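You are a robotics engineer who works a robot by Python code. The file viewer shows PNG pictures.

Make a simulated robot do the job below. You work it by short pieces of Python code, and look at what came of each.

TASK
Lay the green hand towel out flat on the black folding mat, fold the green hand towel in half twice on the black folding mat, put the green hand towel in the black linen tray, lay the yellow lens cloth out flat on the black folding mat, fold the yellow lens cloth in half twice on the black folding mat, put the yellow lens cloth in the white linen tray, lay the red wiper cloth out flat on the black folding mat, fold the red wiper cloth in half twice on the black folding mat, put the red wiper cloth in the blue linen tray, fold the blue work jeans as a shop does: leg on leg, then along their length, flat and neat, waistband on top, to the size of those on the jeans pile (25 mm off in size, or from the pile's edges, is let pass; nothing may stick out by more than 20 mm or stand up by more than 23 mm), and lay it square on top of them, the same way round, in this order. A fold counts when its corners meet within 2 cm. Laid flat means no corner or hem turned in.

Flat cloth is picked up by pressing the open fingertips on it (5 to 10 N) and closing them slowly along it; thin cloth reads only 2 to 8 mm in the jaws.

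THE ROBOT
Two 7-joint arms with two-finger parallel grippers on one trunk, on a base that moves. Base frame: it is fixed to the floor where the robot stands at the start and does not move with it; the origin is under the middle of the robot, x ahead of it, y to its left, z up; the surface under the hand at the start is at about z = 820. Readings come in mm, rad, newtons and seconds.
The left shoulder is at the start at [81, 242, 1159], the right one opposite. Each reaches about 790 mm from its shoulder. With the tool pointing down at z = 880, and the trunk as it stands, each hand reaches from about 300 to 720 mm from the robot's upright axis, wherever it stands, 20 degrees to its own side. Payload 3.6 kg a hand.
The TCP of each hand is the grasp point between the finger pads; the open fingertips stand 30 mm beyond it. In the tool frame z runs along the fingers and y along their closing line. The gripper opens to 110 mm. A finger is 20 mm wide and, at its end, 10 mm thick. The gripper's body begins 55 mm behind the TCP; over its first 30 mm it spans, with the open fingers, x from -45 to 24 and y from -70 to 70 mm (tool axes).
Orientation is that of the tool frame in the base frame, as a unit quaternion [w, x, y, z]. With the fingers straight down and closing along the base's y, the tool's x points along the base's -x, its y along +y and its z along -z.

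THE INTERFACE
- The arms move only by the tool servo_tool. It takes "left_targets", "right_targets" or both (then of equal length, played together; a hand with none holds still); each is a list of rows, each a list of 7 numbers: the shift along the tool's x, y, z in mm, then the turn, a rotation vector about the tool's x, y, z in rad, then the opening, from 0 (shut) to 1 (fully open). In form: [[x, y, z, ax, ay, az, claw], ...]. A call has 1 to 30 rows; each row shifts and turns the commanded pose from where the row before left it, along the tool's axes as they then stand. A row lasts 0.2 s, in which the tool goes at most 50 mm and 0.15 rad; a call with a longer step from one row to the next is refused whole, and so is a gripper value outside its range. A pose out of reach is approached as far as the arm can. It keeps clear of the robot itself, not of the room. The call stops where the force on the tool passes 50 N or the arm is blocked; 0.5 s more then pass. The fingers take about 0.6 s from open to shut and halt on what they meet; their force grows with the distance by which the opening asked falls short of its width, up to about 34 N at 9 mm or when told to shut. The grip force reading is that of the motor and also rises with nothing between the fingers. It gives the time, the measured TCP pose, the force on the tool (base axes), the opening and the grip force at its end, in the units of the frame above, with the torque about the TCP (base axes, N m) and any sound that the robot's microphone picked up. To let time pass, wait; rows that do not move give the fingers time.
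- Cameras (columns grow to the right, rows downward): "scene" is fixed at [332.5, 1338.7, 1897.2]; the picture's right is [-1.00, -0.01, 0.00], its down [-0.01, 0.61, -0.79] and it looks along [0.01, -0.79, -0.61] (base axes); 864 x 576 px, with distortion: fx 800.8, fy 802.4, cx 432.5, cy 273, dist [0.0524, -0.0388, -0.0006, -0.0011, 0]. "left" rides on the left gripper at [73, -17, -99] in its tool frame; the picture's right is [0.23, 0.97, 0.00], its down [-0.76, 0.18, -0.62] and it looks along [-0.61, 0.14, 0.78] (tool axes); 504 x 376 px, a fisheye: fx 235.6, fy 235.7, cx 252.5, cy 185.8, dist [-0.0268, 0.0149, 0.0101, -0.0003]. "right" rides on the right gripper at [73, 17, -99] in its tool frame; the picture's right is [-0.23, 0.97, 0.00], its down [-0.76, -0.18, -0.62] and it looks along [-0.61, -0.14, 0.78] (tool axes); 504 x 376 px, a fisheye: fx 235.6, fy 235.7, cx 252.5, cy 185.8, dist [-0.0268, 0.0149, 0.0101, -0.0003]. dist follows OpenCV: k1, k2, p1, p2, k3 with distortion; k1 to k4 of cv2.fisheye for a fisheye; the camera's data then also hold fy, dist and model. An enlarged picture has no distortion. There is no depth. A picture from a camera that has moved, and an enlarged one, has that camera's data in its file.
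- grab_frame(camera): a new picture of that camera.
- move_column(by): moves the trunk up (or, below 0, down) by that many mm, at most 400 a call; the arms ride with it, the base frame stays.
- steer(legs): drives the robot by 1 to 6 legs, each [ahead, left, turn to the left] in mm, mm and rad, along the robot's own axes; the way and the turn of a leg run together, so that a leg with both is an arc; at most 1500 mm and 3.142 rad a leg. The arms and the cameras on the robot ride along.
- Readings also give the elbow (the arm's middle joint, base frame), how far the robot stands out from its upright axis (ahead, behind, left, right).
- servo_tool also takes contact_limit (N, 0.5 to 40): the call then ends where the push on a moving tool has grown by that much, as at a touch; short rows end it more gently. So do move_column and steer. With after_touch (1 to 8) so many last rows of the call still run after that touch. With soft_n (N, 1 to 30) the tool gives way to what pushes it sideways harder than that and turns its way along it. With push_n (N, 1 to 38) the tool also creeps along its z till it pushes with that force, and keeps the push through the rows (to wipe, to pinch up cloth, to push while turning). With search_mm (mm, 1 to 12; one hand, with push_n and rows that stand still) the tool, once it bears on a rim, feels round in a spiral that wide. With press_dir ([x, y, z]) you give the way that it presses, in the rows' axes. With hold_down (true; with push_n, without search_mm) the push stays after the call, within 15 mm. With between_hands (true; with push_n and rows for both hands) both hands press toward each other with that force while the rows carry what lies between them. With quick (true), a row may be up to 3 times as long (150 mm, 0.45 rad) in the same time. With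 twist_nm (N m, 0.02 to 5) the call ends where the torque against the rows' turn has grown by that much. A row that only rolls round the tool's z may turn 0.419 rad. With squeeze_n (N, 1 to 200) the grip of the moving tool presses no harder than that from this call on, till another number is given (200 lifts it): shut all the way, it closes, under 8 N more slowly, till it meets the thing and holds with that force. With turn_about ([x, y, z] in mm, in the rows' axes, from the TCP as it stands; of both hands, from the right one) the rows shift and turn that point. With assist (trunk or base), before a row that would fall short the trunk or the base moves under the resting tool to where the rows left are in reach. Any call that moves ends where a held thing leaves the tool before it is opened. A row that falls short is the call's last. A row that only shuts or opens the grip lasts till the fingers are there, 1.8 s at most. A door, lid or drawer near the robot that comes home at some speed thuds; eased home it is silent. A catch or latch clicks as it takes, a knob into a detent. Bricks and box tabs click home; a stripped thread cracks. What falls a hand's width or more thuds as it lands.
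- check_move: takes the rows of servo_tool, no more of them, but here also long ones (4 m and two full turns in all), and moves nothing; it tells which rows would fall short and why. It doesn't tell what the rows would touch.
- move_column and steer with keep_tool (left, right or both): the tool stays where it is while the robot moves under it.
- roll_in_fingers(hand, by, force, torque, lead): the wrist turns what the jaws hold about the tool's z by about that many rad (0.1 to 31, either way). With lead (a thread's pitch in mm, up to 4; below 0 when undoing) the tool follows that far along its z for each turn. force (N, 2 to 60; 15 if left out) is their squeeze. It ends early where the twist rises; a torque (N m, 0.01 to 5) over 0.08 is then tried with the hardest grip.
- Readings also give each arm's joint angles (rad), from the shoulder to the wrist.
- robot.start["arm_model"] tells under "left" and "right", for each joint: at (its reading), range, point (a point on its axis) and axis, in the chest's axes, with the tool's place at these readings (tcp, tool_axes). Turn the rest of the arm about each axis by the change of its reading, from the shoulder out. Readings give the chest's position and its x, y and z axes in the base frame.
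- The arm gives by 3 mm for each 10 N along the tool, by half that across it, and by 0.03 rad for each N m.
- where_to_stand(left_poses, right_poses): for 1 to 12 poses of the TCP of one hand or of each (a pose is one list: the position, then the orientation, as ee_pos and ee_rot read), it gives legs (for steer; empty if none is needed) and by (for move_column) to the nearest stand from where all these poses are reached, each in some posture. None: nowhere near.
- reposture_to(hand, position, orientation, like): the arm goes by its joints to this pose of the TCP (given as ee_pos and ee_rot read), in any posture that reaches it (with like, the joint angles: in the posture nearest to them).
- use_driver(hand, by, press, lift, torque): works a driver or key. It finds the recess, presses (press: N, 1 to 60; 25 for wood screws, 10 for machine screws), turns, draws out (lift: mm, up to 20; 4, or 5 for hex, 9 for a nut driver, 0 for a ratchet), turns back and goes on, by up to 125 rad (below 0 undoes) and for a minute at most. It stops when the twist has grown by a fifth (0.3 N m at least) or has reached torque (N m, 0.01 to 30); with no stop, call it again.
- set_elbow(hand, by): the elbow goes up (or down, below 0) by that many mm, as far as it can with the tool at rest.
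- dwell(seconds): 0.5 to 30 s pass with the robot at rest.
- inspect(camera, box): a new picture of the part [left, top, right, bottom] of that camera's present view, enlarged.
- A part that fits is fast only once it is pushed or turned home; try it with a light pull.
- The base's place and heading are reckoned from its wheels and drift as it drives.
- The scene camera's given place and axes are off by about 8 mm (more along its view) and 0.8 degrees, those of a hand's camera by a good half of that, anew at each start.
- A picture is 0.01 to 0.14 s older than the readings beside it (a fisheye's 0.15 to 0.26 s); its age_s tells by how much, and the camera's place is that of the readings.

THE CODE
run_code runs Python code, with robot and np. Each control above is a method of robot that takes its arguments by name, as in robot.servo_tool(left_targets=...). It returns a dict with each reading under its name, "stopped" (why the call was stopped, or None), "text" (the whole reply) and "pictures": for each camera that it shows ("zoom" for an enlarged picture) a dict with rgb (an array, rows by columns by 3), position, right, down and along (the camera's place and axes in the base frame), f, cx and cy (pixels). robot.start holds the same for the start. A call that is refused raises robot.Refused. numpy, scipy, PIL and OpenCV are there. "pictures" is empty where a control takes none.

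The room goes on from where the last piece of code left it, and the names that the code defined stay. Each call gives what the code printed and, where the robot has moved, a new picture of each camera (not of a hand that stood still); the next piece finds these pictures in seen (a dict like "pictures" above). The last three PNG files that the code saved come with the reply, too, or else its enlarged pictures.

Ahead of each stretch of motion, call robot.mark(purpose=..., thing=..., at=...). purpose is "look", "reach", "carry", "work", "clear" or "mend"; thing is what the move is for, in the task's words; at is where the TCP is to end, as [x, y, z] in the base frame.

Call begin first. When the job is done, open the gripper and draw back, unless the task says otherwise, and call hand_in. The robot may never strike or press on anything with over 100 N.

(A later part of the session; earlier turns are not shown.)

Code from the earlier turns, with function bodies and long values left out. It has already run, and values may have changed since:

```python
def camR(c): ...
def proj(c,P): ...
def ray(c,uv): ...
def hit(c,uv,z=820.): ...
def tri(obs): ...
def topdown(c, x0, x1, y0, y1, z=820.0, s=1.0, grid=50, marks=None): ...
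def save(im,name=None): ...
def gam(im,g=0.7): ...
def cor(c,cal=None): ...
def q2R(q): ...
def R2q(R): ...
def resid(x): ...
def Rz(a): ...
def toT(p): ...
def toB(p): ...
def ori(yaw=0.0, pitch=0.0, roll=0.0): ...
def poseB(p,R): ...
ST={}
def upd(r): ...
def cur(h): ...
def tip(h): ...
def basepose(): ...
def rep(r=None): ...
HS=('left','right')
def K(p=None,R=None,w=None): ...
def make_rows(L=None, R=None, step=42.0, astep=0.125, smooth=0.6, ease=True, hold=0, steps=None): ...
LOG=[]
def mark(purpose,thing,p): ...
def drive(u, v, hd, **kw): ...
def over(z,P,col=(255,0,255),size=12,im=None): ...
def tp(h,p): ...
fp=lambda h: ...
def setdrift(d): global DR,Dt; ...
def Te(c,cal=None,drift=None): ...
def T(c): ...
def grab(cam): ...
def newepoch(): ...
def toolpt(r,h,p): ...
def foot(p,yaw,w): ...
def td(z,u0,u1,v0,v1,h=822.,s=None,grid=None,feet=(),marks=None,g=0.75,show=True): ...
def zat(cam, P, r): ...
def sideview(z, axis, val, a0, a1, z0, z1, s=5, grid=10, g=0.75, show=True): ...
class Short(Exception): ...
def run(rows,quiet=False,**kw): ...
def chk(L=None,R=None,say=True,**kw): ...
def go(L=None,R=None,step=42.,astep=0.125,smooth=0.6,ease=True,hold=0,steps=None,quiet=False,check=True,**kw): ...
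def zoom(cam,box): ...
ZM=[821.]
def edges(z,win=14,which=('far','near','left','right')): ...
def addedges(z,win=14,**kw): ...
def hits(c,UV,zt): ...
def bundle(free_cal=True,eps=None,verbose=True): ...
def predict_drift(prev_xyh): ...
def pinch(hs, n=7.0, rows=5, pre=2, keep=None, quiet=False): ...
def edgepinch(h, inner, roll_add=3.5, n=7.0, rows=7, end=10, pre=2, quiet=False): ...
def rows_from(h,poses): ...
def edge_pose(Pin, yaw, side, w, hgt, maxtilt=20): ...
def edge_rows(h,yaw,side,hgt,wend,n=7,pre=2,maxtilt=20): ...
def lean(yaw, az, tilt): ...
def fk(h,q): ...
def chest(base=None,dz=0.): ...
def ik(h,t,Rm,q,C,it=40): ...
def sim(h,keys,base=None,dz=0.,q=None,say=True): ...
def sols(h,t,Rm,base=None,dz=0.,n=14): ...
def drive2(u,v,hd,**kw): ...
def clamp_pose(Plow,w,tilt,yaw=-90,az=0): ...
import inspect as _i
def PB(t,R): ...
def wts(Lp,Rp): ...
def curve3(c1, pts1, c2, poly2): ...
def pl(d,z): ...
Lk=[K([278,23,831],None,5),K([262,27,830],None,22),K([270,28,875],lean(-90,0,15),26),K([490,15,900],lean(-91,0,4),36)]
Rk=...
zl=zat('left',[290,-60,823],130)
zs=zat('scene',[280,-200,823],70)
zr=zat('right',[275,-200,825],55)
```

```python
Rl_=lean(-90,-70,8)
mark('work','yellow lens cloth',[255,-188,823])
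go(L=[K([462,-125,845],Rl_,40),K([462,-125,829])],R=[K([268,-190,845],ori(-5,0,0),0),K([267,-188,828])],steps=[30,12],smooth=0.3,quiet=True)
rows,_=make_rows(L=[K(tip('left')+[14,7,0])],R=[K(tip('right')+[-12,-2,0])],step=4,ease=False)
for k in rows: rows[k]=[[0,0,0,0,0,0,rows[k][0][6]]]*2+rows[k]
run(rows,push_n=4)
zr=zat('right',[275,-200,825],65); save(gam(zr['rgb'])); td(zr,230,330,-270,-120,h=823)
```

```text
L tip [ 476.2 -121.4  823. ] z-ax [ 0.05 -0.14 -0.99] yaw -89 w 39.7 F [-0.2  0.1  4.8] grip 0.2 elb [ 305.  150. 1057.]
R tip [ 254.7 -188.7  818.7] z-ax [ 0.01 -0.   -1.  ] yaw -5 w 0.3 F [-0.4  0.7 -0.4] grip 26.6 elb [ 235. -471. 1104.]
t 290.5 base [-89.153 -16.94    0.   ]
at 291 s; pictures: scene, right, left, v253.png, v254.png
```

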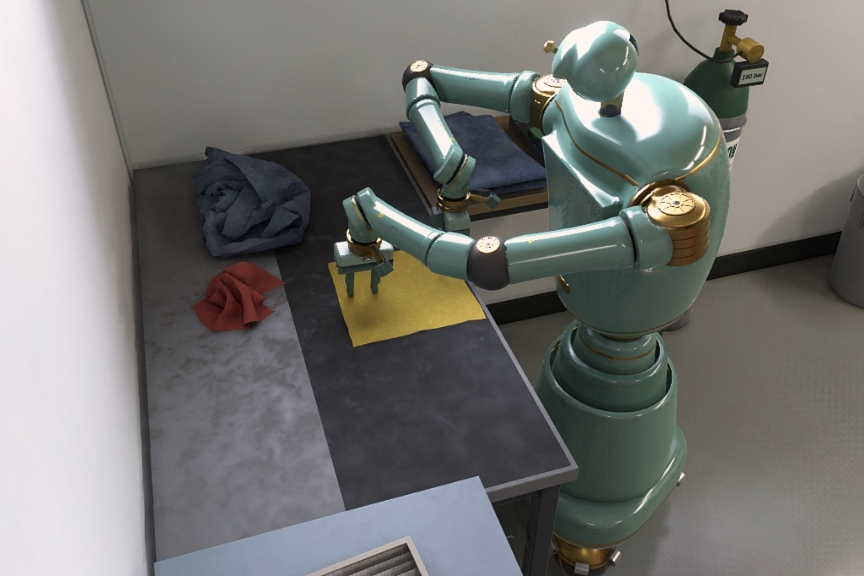

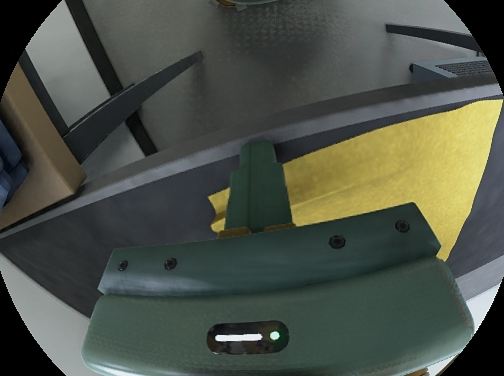

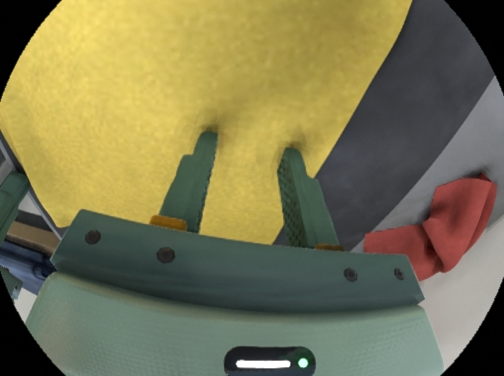

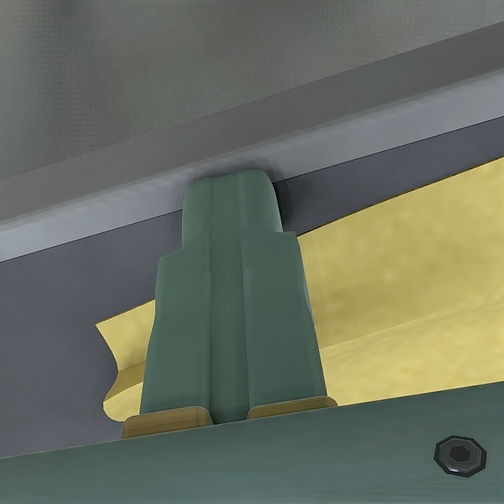

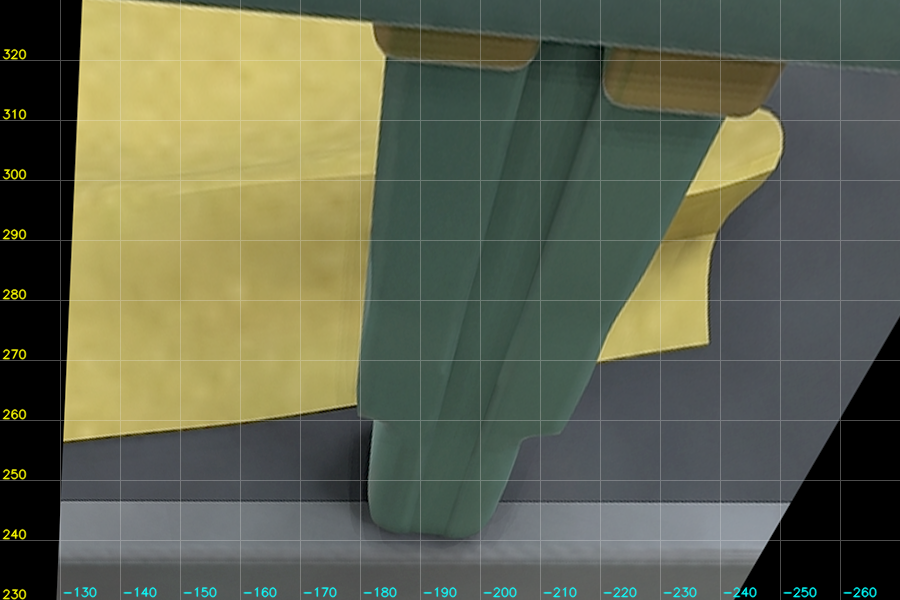

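```python
print(ST['right_joint angles'],ST['right_mean force'] if 'right_mean force' in ST else None); print(LOG[-1][-700:])
e=zat('right',[253,-150,821],100)
for zz in (821,817,813):
    ZMs=ZM[0]; ZM[0]=zz; ee=edges(e,which=('near',)); ZM[0]=ZMs
    print(zz,[hit(T(e),q[1],zz)[:2].round(1).tolist() for q in ee][::3])
e2=zat('right',[253,-330,821],70); td(e2,200,330,-420,-240,h=821)
zs=zat('scene',[255,-188,825],50); save(gam(zs['rgb']))
```

```text
[1.766, 0.829, -1.873, 2.41, -2.316, 1.642, -1.939] [-0.11, -0.08, 0.02]
1057.1]
right_ee_pos: [303.6, -94.2, 848.7]
right_ee_rot: [0.003, -0.124, 0.992, 0.0]
right_contact_force: [-0.6, 0.5, -0.4]
right_torque: [0.06, -0.02, -0.01]
right_width: 0.3
right_finger_force: 26.6
right_joint angles: [1.766, 0.829, -1.873, 2.41, -2.316, 1.642, -1.939]
right_elbow: [377.6, -366.9, 1103.5]
left joints allow a turn about the tool's z of: [2.967, -3.316]
right joints allow a turn about the tool's z of: [5.411, -1.396]
trunk travel left (down, up): [-234.0, 530.0]
robot x, y, heading: [-77.5, -45.4, 0.336]
stands out: [620.0, 314.0, 302.0, 522.0]
chest position: [-6.9, -22.5, 1121.3]
chest axes: [[0.9229, 0.3207, -0.2129], [-0.3282, 0.9446, 0.0002], [0.2011, 0.0697, 0.9771]]
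821 [[247.2, -240.0]]
817 [[249.4, -240.0]]
813 [[251.6, -240.0]]
at 291 s; pictures: v255.png, v256.png
```

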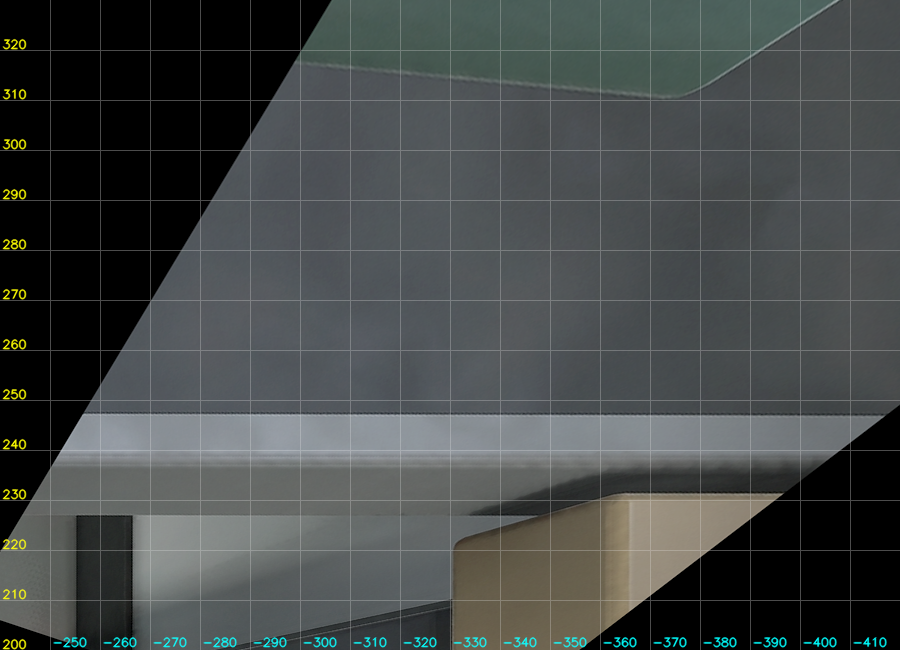

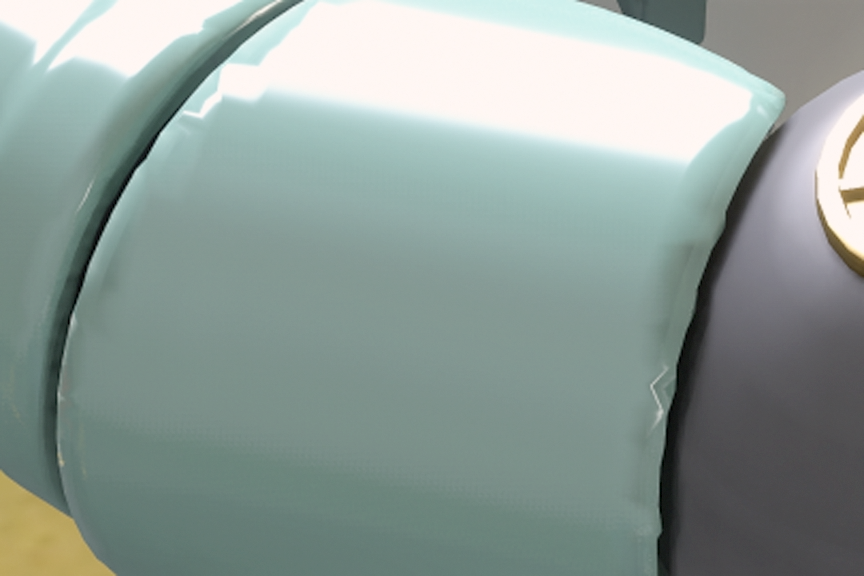

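```python
mark('work','yellow lens cloth',[258,-222,818])
go(R=[K([260,-200,832]),K([276,-220,830]),K([277,-221,820])],step=14,smooth=0.3,quiet=True)
rows,_=make_rows(R=[K(tip('right')+[-20,-1,0])],step=5,ease=False)
rows={'right_targets':[[0,0,0,0,0,0,0]]*4+rows['right_targets']}
run(rows,push_n=3)
zr=zat('right',[275,-200,820],75); save(gam(zr['rgb'])); td(zr,230,330,-270,-120,h=818)
```

```text
L tip [ 476.2 -121.2  823.1] z-ax [ 0.05 -0.14 -0.99] yaw -89 w 39.7 F [-0.2 -0.2  3.4] grip 0.1 elb [ 305.  149. 1055.]
R tip [ 256.2 -222.7  821.4] z-ax [ 0.01 -0.   -1.  ] yaw -5 w 0.3 F [ 0.9 -0.8  4.4] grip 26.9 elb [ 204. -499. 1110.]
t 294.0 base [-89.153 -16.94    0.   ]
at 294 s; pictures: scene, right, v257.png, v258.png
```

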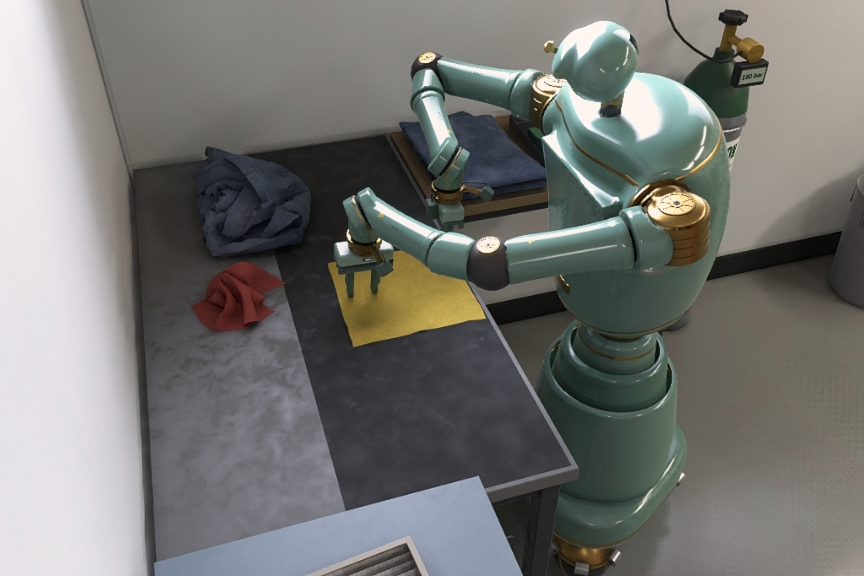

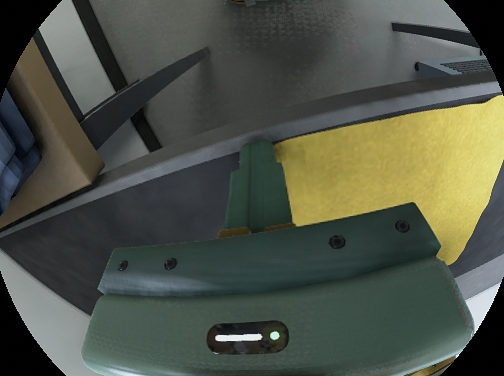

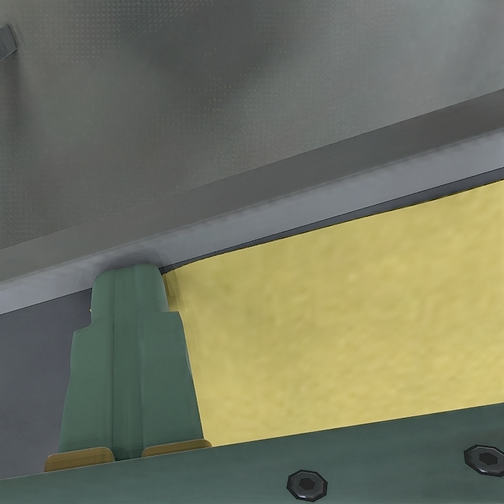

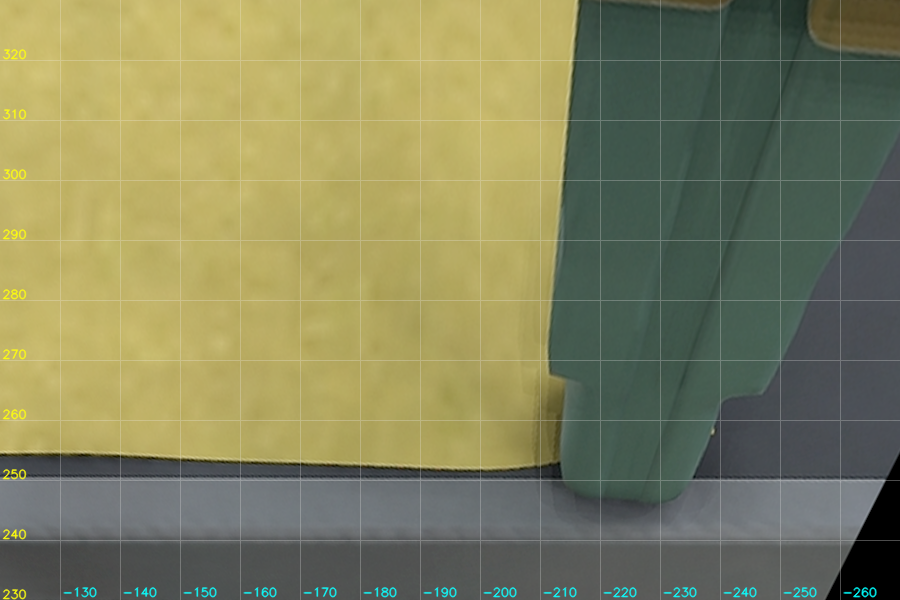

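```python
mark('reach','yellow lens cloth',[525,20,870])
go(L=[K(tip('left')+[0,3,25]),K([515,18,880],lean(-91,-90,8),36)],R=[K(tip('right')+[0,0,28],None,10),K([512,-215,880],ori(-91),36)],steps=[25,42],hold=3)
zr=zat('right',[400,-130,823],160); td(zr,230,570,-280,20,h=822)
zl=zat('left',[400,-30,823],160); td(zl,230,570,-230,70,h=822)
zs=zat('scene',[400,-100,823],190); td(zs,230,570,-280,70,h=822)
```

```text
L tip [516.2  19.3 879. ] z-ax [-0.   -0.14 -0.99] yaw -91 w 37.1 F [-0.4 -0.6  0.1] grip 0.0 elb [ 311.  256. 1082.]
R tip [ 512.4 -213.4  877.4] z-ax [-0. -0. -1.] yaw -91 w 35.8 F [ 0.6  0.6 -0.8] grip 0.0 elb [ 288. -394. 1119.]
t 297.9 base [-89.153 -16.94    0.   ]
at 298 s; pictures: scene, right, left, v259.png, v260.png, v261.png
```

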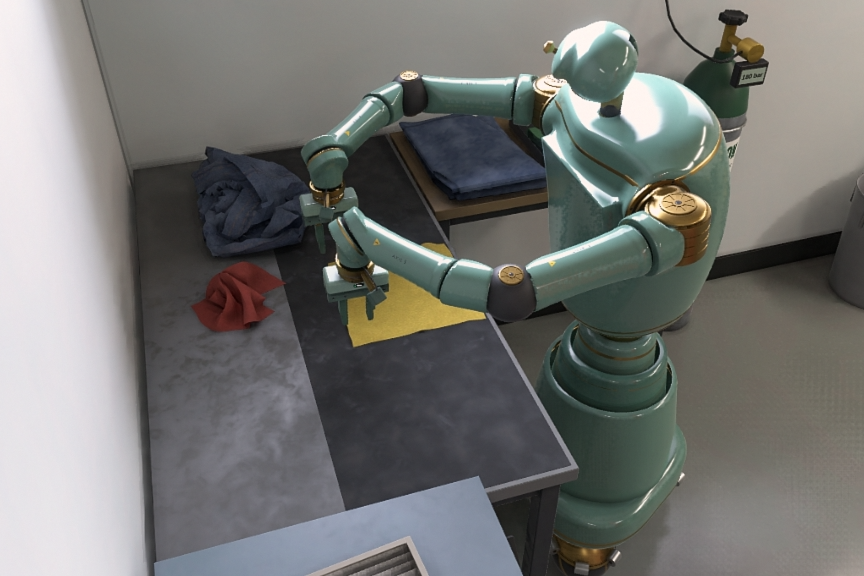

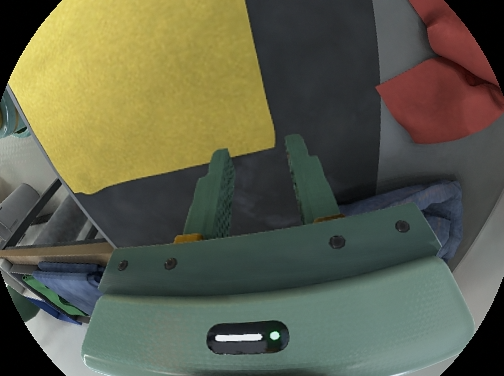

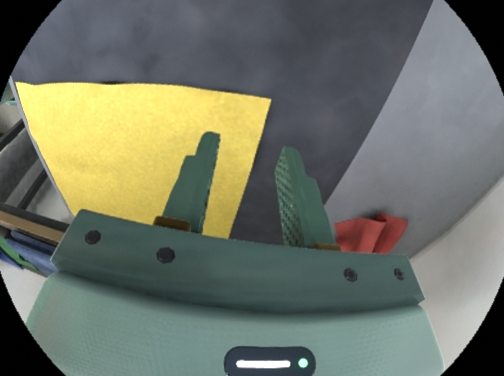

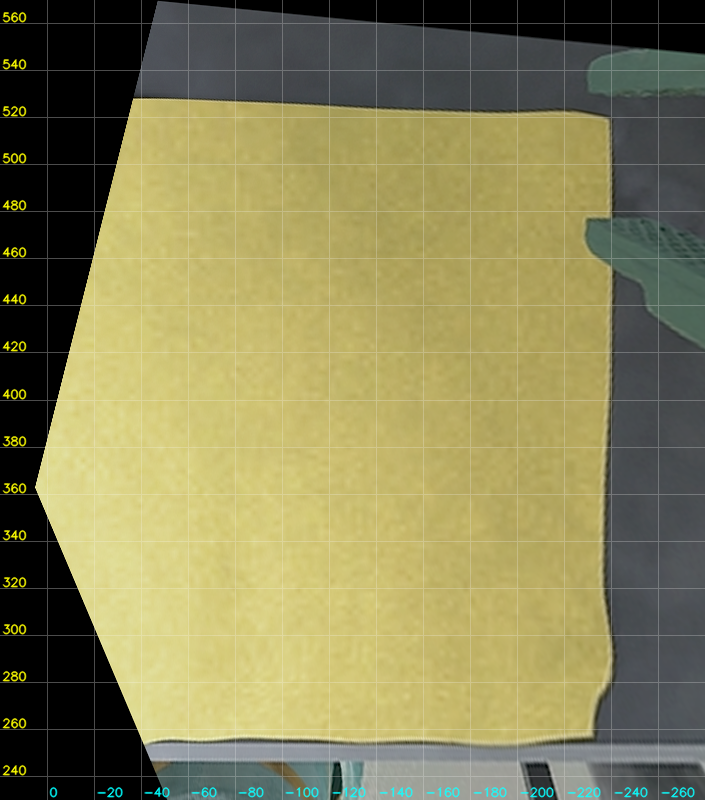

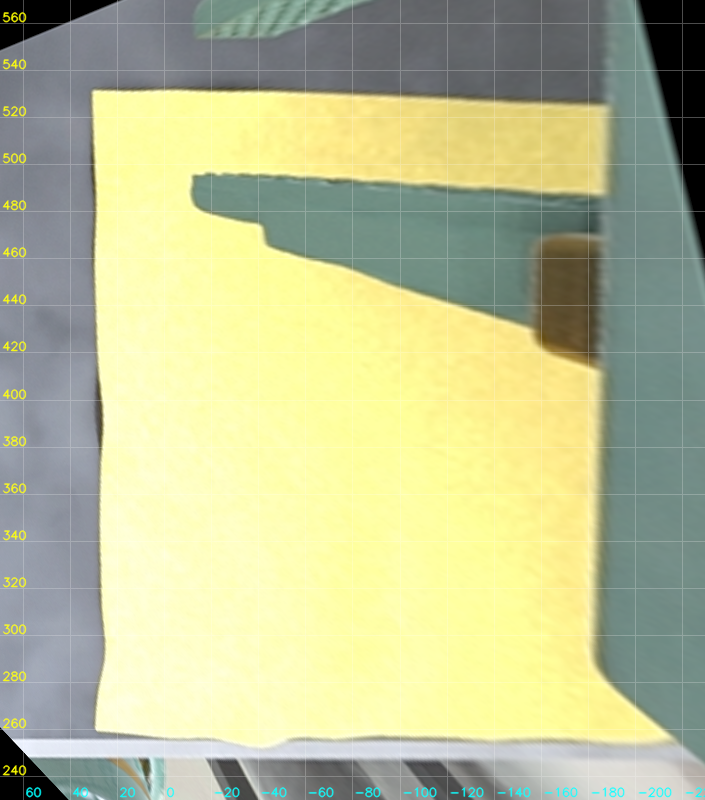

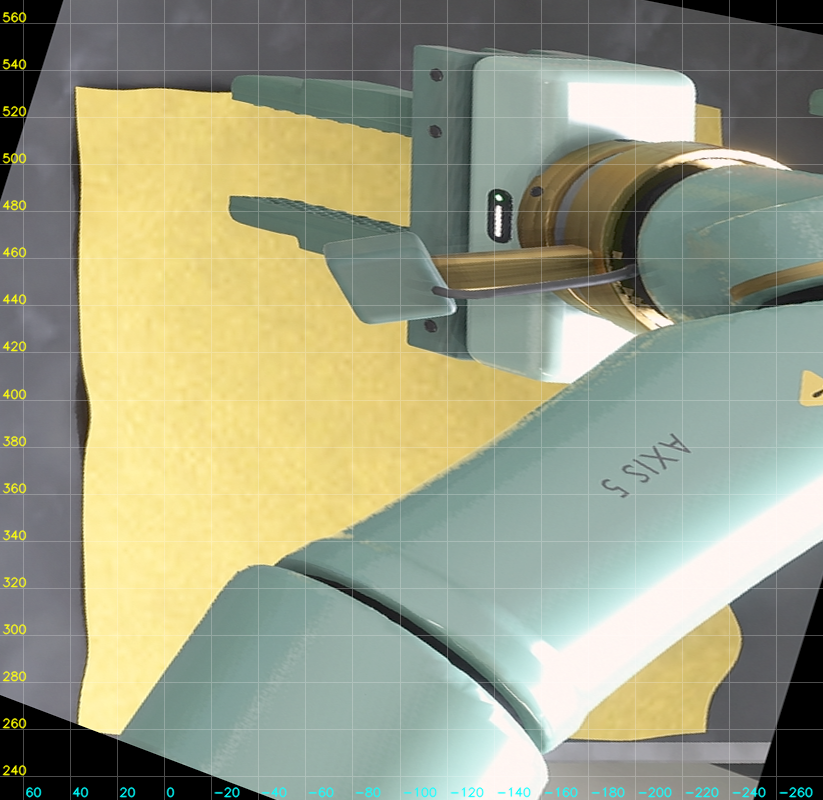

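```python
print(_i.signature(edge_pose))
for s_ in (1,-1): print(s_,edge_pose([500,0,823],-91,s_,28,1.3)[0].round(1),edge_pose([500,0,823],-91,s_,28,1.3)[1][:,1].round(3))
tl,Rl=edge_pose([506,14,828],-91,1,28,1.3); tr,Rr=edge_pose([497,-221,827],-91,1,28,1.3)
chk(L=[K(tl,Rl,28),K(tl+[-10,0,-6],edge_pose([506,14,828],-91,1,6,1.3)[1])],R=[K(tr,Rr,28),K(tr+[-10,0,-6],edge_pose([506,14,828],-91,1,6,1.3)[1])])
# fold path check
Rf=lean(-91,0,40)
for dz in (0,80,120):
    print(dz); sim('left',[K(tl,Rl),K([400,14,950],lean(-91,0,15)),K([285,12,836],Rf)],dz=dz); sim('right',[K(tr,Rr),K([400,-221,950],lean(-91,0,15)),K([285,-221,836],Rf)],dz=dz)
chk(L=[K(tl,Rl),K([400,14,950],lean(-91,0,15)),K([285,12,836],Rf)],R=[K(tr,Rr),K([400,-221,950],lean(-91,0,15)),K([285,-221,836],Rf)])
```

```text
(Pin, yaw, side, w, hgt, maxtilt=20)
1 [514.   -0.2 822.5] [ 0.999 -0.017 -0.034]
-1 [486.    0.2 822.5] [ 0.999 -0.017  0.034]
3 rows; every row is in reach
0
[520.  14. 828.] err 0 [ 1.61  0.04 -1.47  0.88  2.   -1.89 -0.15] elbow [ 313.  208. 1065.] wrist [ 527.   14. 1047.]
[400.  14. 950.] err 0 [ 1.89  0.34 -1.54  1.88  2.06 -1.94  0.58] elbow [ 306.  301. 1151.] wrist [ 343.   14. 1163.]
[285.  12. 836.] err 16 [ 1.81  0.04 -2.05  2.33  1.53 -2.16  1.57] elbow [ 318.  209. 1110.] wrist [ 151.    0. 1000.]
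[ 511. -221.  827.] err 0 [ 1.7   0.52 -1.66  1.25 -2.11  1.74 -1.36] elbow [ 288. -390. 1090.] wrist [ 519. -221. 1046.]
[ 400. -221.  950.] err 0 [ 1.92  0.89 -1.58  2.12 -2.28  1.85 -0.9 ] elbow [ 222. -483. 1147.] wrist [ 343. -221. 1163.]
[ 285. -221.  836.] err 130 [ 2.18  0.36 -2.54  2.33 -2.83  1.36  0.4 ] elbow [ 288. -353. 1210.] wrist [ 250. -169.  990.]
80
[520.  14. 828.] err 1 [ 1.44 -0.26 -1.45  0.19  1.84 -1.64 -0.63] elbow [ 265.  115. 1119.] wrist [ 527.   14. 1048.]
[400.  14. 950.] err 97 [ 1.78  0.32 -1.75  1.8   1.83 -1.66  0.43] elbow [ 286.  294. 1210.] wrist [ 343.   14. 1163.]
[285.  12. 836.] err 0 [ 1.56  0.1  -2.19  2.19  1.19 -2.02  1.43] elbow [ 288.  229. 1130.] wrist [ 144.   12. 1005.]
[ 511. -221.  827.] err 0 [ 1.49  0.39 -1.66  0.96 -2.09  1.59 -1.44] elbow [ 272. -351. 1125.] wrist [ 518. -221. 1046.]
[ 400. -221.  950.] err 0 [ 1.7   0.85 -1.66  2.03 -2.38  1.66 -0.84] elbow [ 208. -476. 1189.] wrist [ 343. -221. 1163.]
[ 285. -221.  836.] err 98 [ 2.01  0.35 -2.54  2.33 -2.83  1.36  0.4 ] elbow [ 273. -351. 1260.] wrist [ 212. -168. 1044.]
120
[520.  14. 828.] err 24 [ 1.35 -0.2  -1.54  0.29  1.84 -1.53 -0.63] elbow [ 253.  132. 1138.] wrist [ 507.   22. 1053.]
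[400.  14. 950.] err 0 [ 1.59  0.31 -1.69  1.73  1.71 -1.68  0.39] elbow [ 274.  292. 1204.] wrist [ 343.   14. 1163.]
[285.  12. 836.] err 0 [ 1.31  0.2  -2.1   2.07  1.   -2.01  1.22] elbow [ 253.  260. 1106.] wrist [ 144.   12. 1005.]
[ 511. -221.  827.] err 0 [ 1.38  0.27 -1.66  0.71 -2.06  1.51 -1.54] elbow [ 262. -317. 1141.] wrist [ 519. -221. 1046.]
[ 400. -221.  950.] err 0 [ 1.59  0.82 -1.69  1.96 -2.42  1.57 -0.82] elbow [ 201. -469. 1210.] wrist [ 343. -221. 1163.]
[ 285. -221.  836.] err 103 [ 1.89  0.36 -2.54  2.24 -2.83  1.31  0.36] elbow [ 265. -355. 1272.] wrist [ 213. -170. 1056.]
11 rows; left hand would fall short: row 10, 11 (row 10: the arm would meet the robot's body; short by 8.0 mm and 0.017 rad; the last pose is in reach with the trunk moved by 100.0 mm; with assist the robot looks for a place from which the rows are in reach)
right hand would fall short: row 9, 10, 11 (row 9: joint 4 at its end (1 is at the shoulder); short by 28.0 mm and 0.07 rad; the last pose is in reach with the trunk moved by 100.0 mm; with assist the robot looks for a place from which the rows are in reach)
at 298 s; pictures: scene
```

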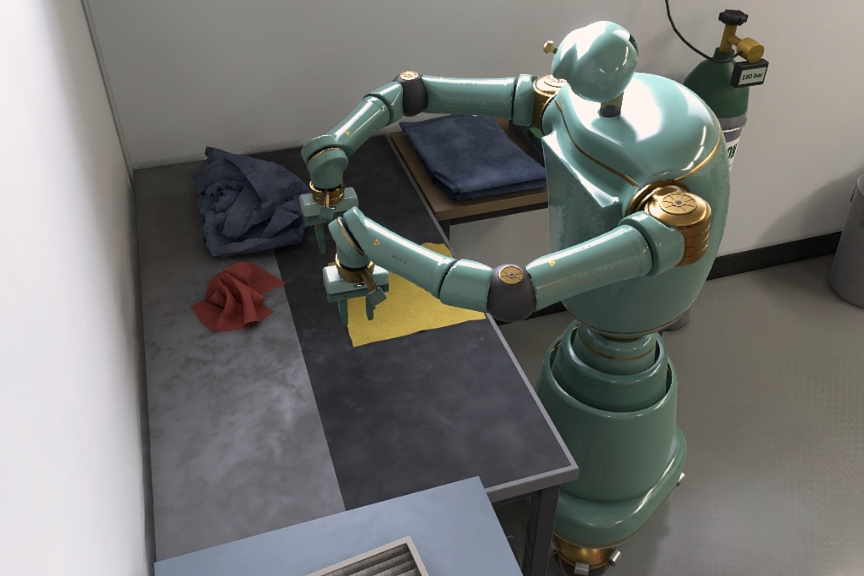

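```python
mark('reach','yellow lens cloth',tl)
go(L=[K(tl+[0,0,14],Rl,28),K(tl)],R=[K(tr+[0,0,14],Rr,28),K(tr)],steps=[30,12],smooth=0.3,hold=1,quiet=True)
zl=zat('left',tip('left'),40); td(zl,480,560,-30,60,h=822,feet=[(tip('left'),-91,28)])
zr=zat('right',tip('right'),40); td(zr,470,550,-260,-170,h=822,feet=[(tip('right'),-91,28)]); rep()
```

```text
L tip [520.4  13.8 826.6] z-ax [-0.03  0.   -1.  ] yaw -91 w 28.1 F [-0.1 -0.3  0.2] grip 0.1 elb [ 315.  207. 1066.]
R tip [ 512.7 -221.8  826.4] z-ax [-0.03 -0.   -1.  ] yaw -91 w 28.6 F [ 0.3  0.8 -0.3] grip 0.1 elb [ 286. -391. 1090.]
t 299.2 base [-89.153 -16.94    0.   ]
at 299 s; pictures: scene, right, left, v262.png, v263.png
```

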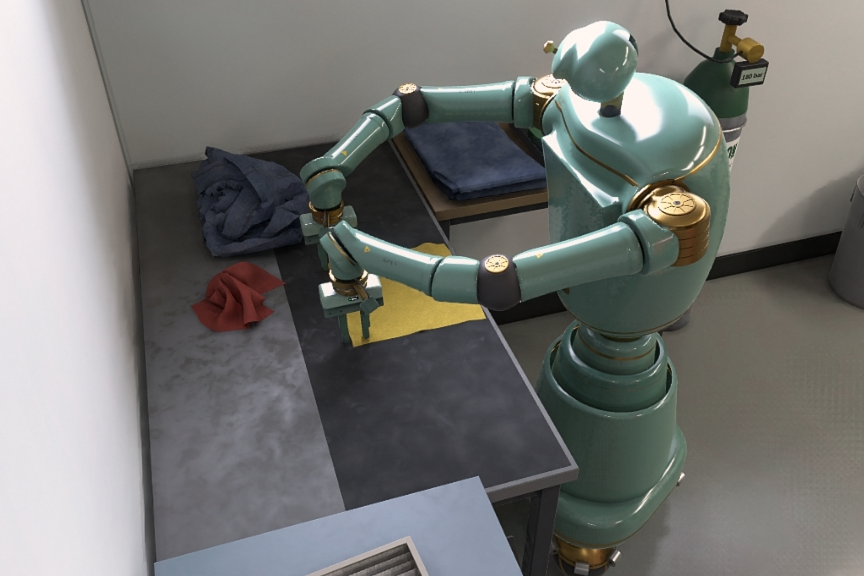

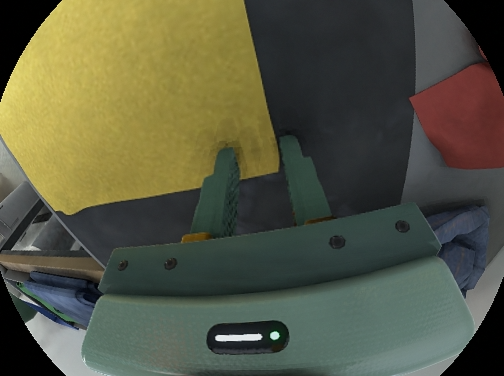

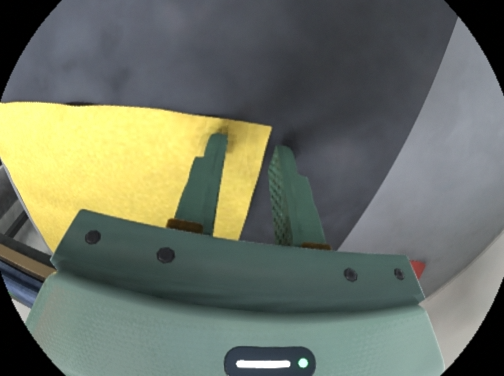

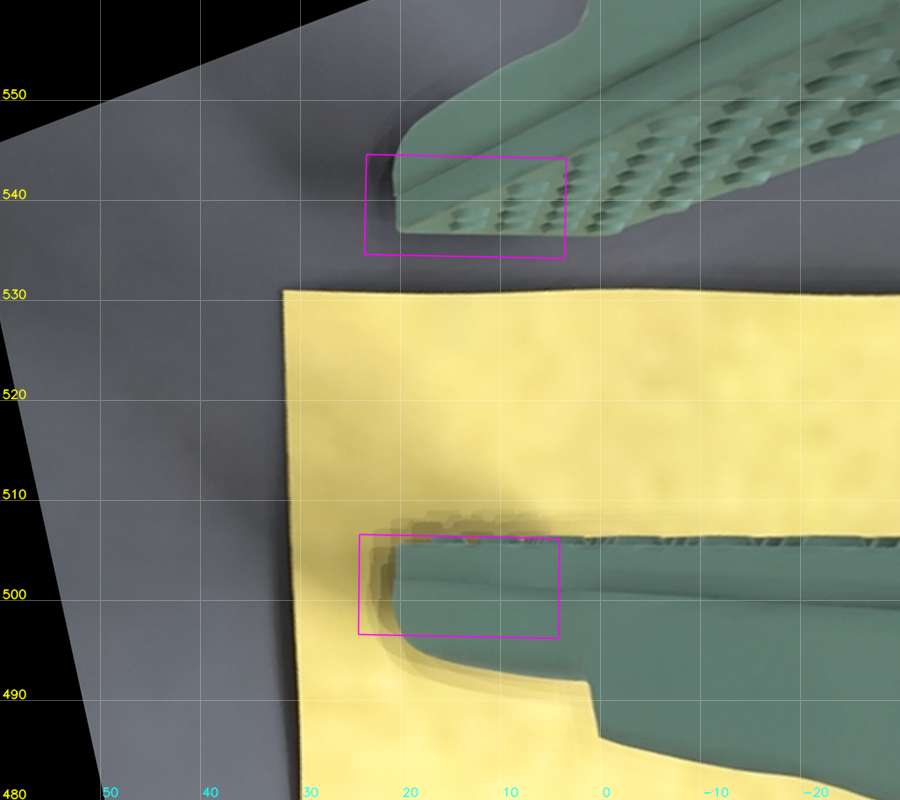

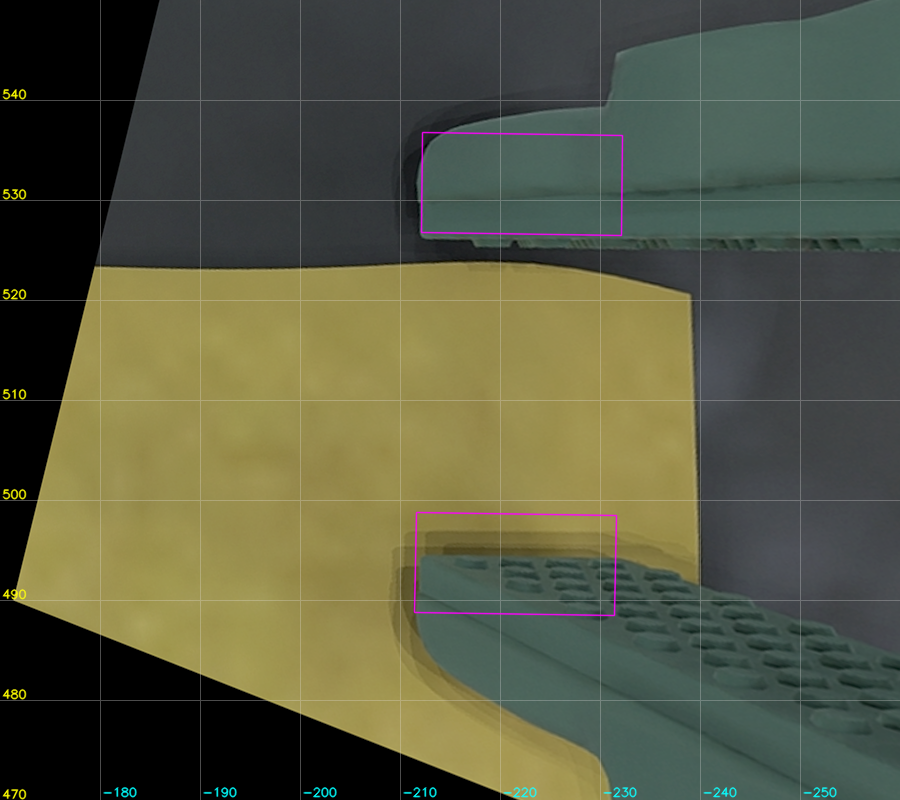

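```python
mark('work','yellow lens cloth',[505,14,823])
rows={h+'_targets':edge_rows(h,-91,1,1.3,6,n=6,pre=3) for h in HS}
run(rows,push_n=6)
zl=zat('left',tip('left')+[0,0,8],30); save(gam(zl['rgb']))
zr=zat('right',tip('right')+[0,0,8],30); save(gam(zr['rgb']))
zs=zat('scene',tip('left')+[0,0,8],35); save(gam(zs['rgb']))
```

```text
L tip [509.4  13.6 823.1] z-ax [-0.07 -0.01 -1.  ] yaw -91 w 8.1 F [ 1.2 -0.3  6.9] grip 11.1 elb [ 314.  211. 1059.]
R tip [ 500.6 -221.7  820.2] z-ax [-0.08  0.01 -1.  ] yaw -91 w 1.7 F [0.5 0.2 4.4] grip 33.5 elb [ 285. -391. 1088.]
t 306.5 base [-89.153 -16.94    0.   ]
at 307 s; pictures: scene, right, left, v264.png, v265.png, v266.png
```

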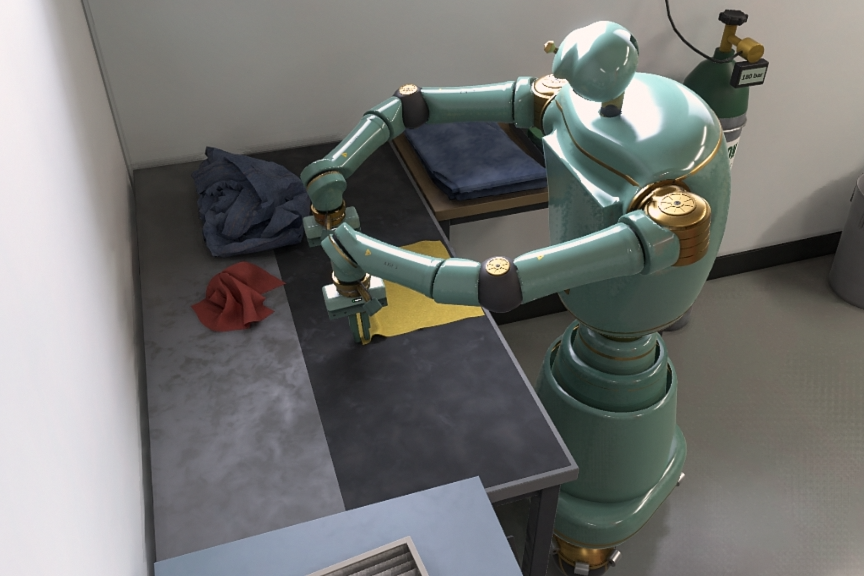

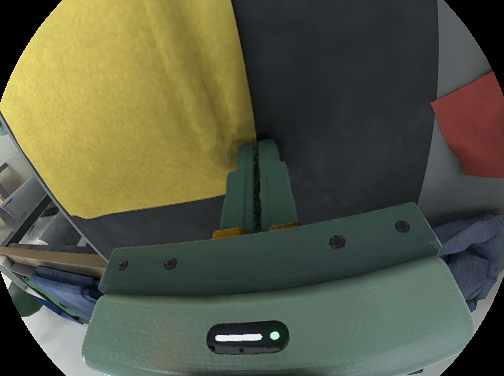

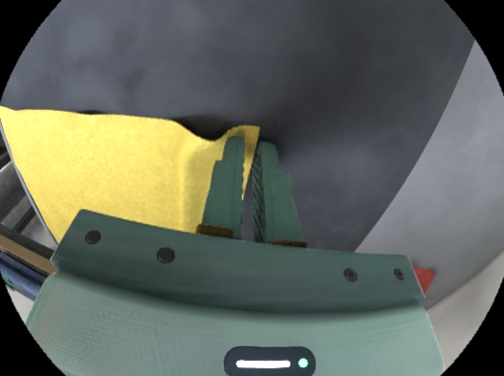

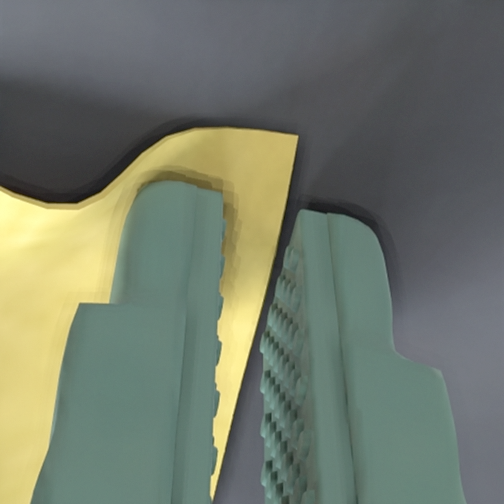

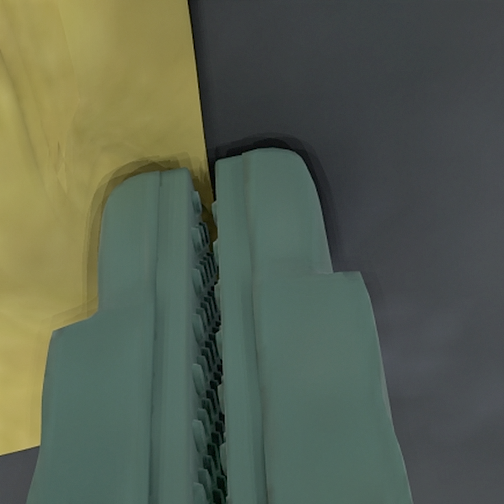

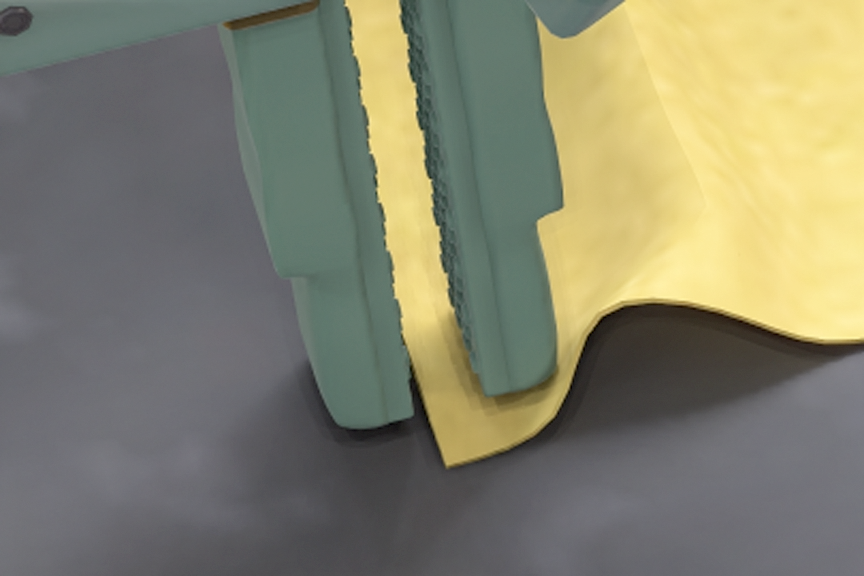

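```python
mark('mend','yellow lens cloth',tip('right')+[0,0,14])
go(R=[K(tip('right')+[2,0,14])],step=10,hold=1)
zr=zat('right',tip('right')+[0,0,-5],35); save(gam(zr['rgb']))
zs=zat('scene',[490,-100,823],150); save(gam(zs['rgb']))
```

```text
L tip [509.5  13.6 823.1] z-ax [-0.08 -0.   -1.  ] yaw -91 w 8.1 F [0.7 0.2 6.5] grip 11.3 elb [ 310.  212. 1064.]
R tip [ 503.1 -221.5  832.8] z-ax [-0.08  0.01 -1.  ] yaw -91 w 1.7 F [0.7 0.4 0.6] grip 34.5 elb [ 291. -394. 1095.]
t 307.3 base [-89.153 -16.94    0.   ]
at 307 s; pictures: scene, right, v267.png, v268.png
```

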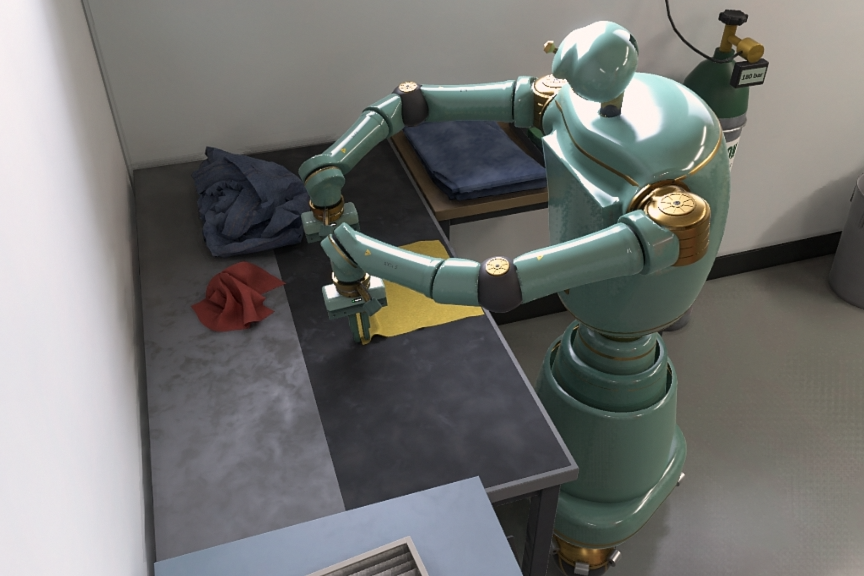

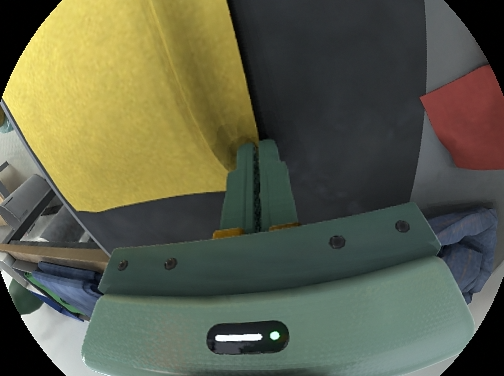

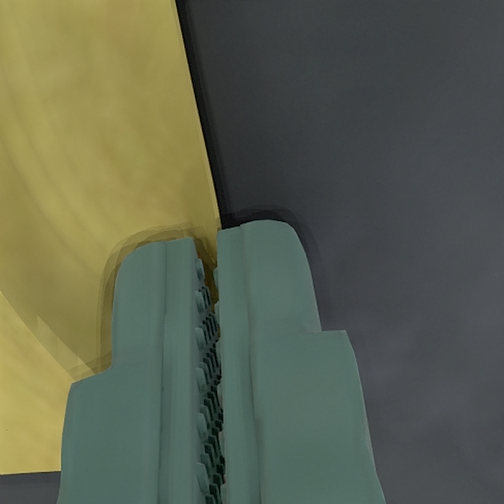

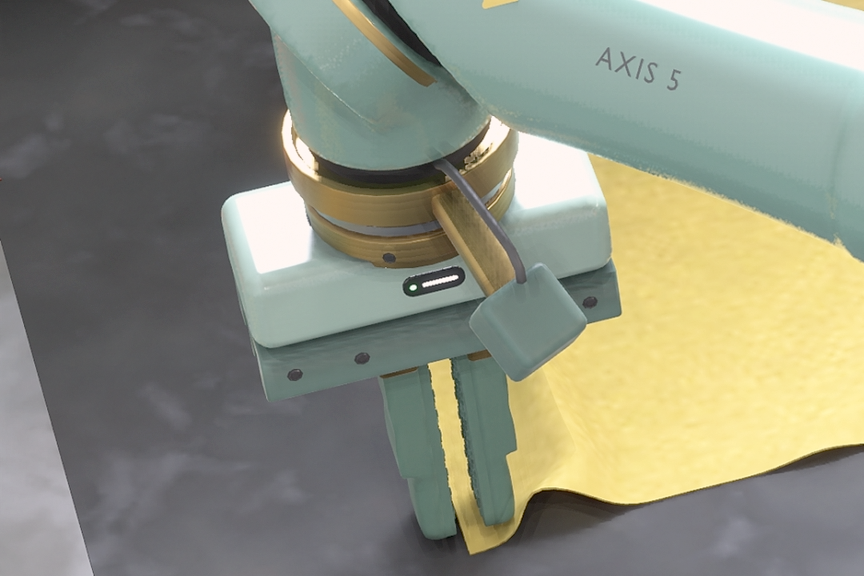

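```python
mark('work','yellow lens cloth',tip('left'))
run({'left_targets':[[0,0,-0.7,0,0,0,0],[0,0,-0.7,0,0,0,0],[0,0,0,0,0,0,0],[0,0,0,0,0,0,0]]})
zl=zat('left',tip('left')+[0,0,8],30); save(gam(zl['rgb']))
zs=zat('scene',tip('left')+[0,0,8],35); save(gam(zs['rgb']))
```

```text
L tip [509.9  13.8 823.5] z-ax [-0.08 -0.   -1.  ] yaw -91 w 6.3 F [ 0.7 -0.1  2.8] grip 6.2 elb [ 310.  212. 1064.]
R tip [ 503.4 -221.5  832.7] z-ax [-0.08  0.01 -1.  ] yaw -91 w 1.7 F [0.4 0.3 0. ] grip 33.5 elb [ 291. -394. 1095.]
t 308.3 base [-89.153 -16.94    0.   ]
at 308 s; pictures: scene, v269.png, v270.png
```

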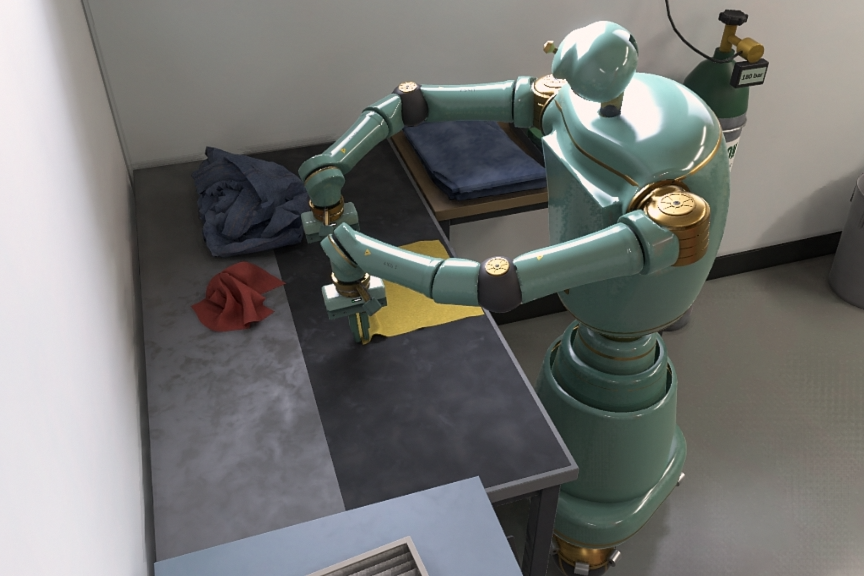

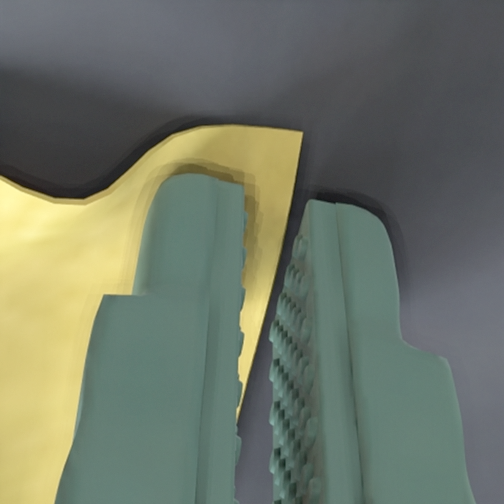

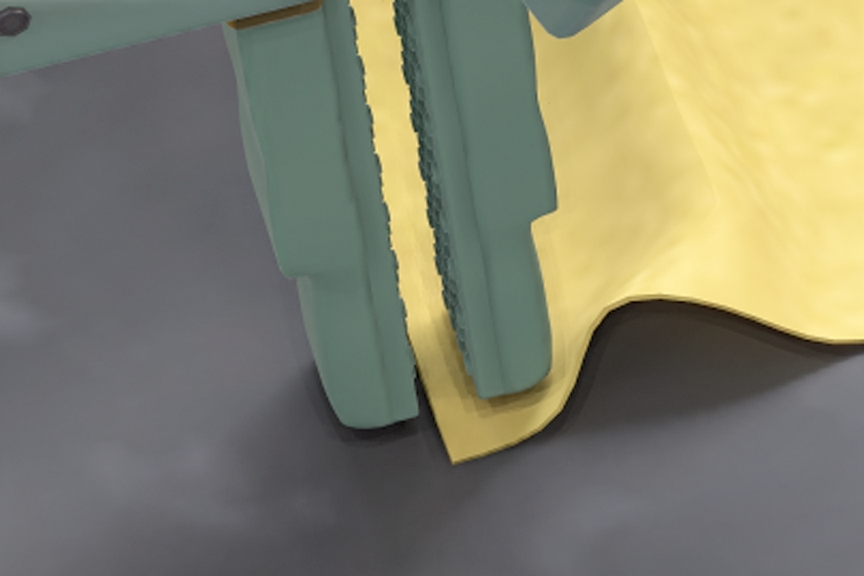

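```python
p=tip('left').copy()
go(L=[K(p+[3.5,0,0.0],edge_pose([506,14,828],-91,1,28,0.6)[1],0)],step=1.2,astep=0.02,ease=False,hold=3)
zl=zat('left',tip('left')+[0,0,8],30); save(gam(zl['rgb']))
zs=zat('scene',tip('left')+[0,0,8],35); save(gam(zs['rgb']))
```

```text
L tip [513.1  13.3 822.4] z-ax [-0.02  0.01 -1.  ] yaw -91 w 0.0 F [0.1 0.5 0.9] grip 26.8 elb [ 315.  217. 1060.]
R tip [ 503.5 -221.7  832.5] z-ax [-0.08  0.01 -1.  ] yaw -91 w 1.7 F [ 0.3 -0.7  0.6] grip 33.7 elb [ 291. -394. 1095.]
t 309.8 base [-89.153 -16.94    0.   ]
at 310 s; pictures: scene, left, v271.png, v272.png
```

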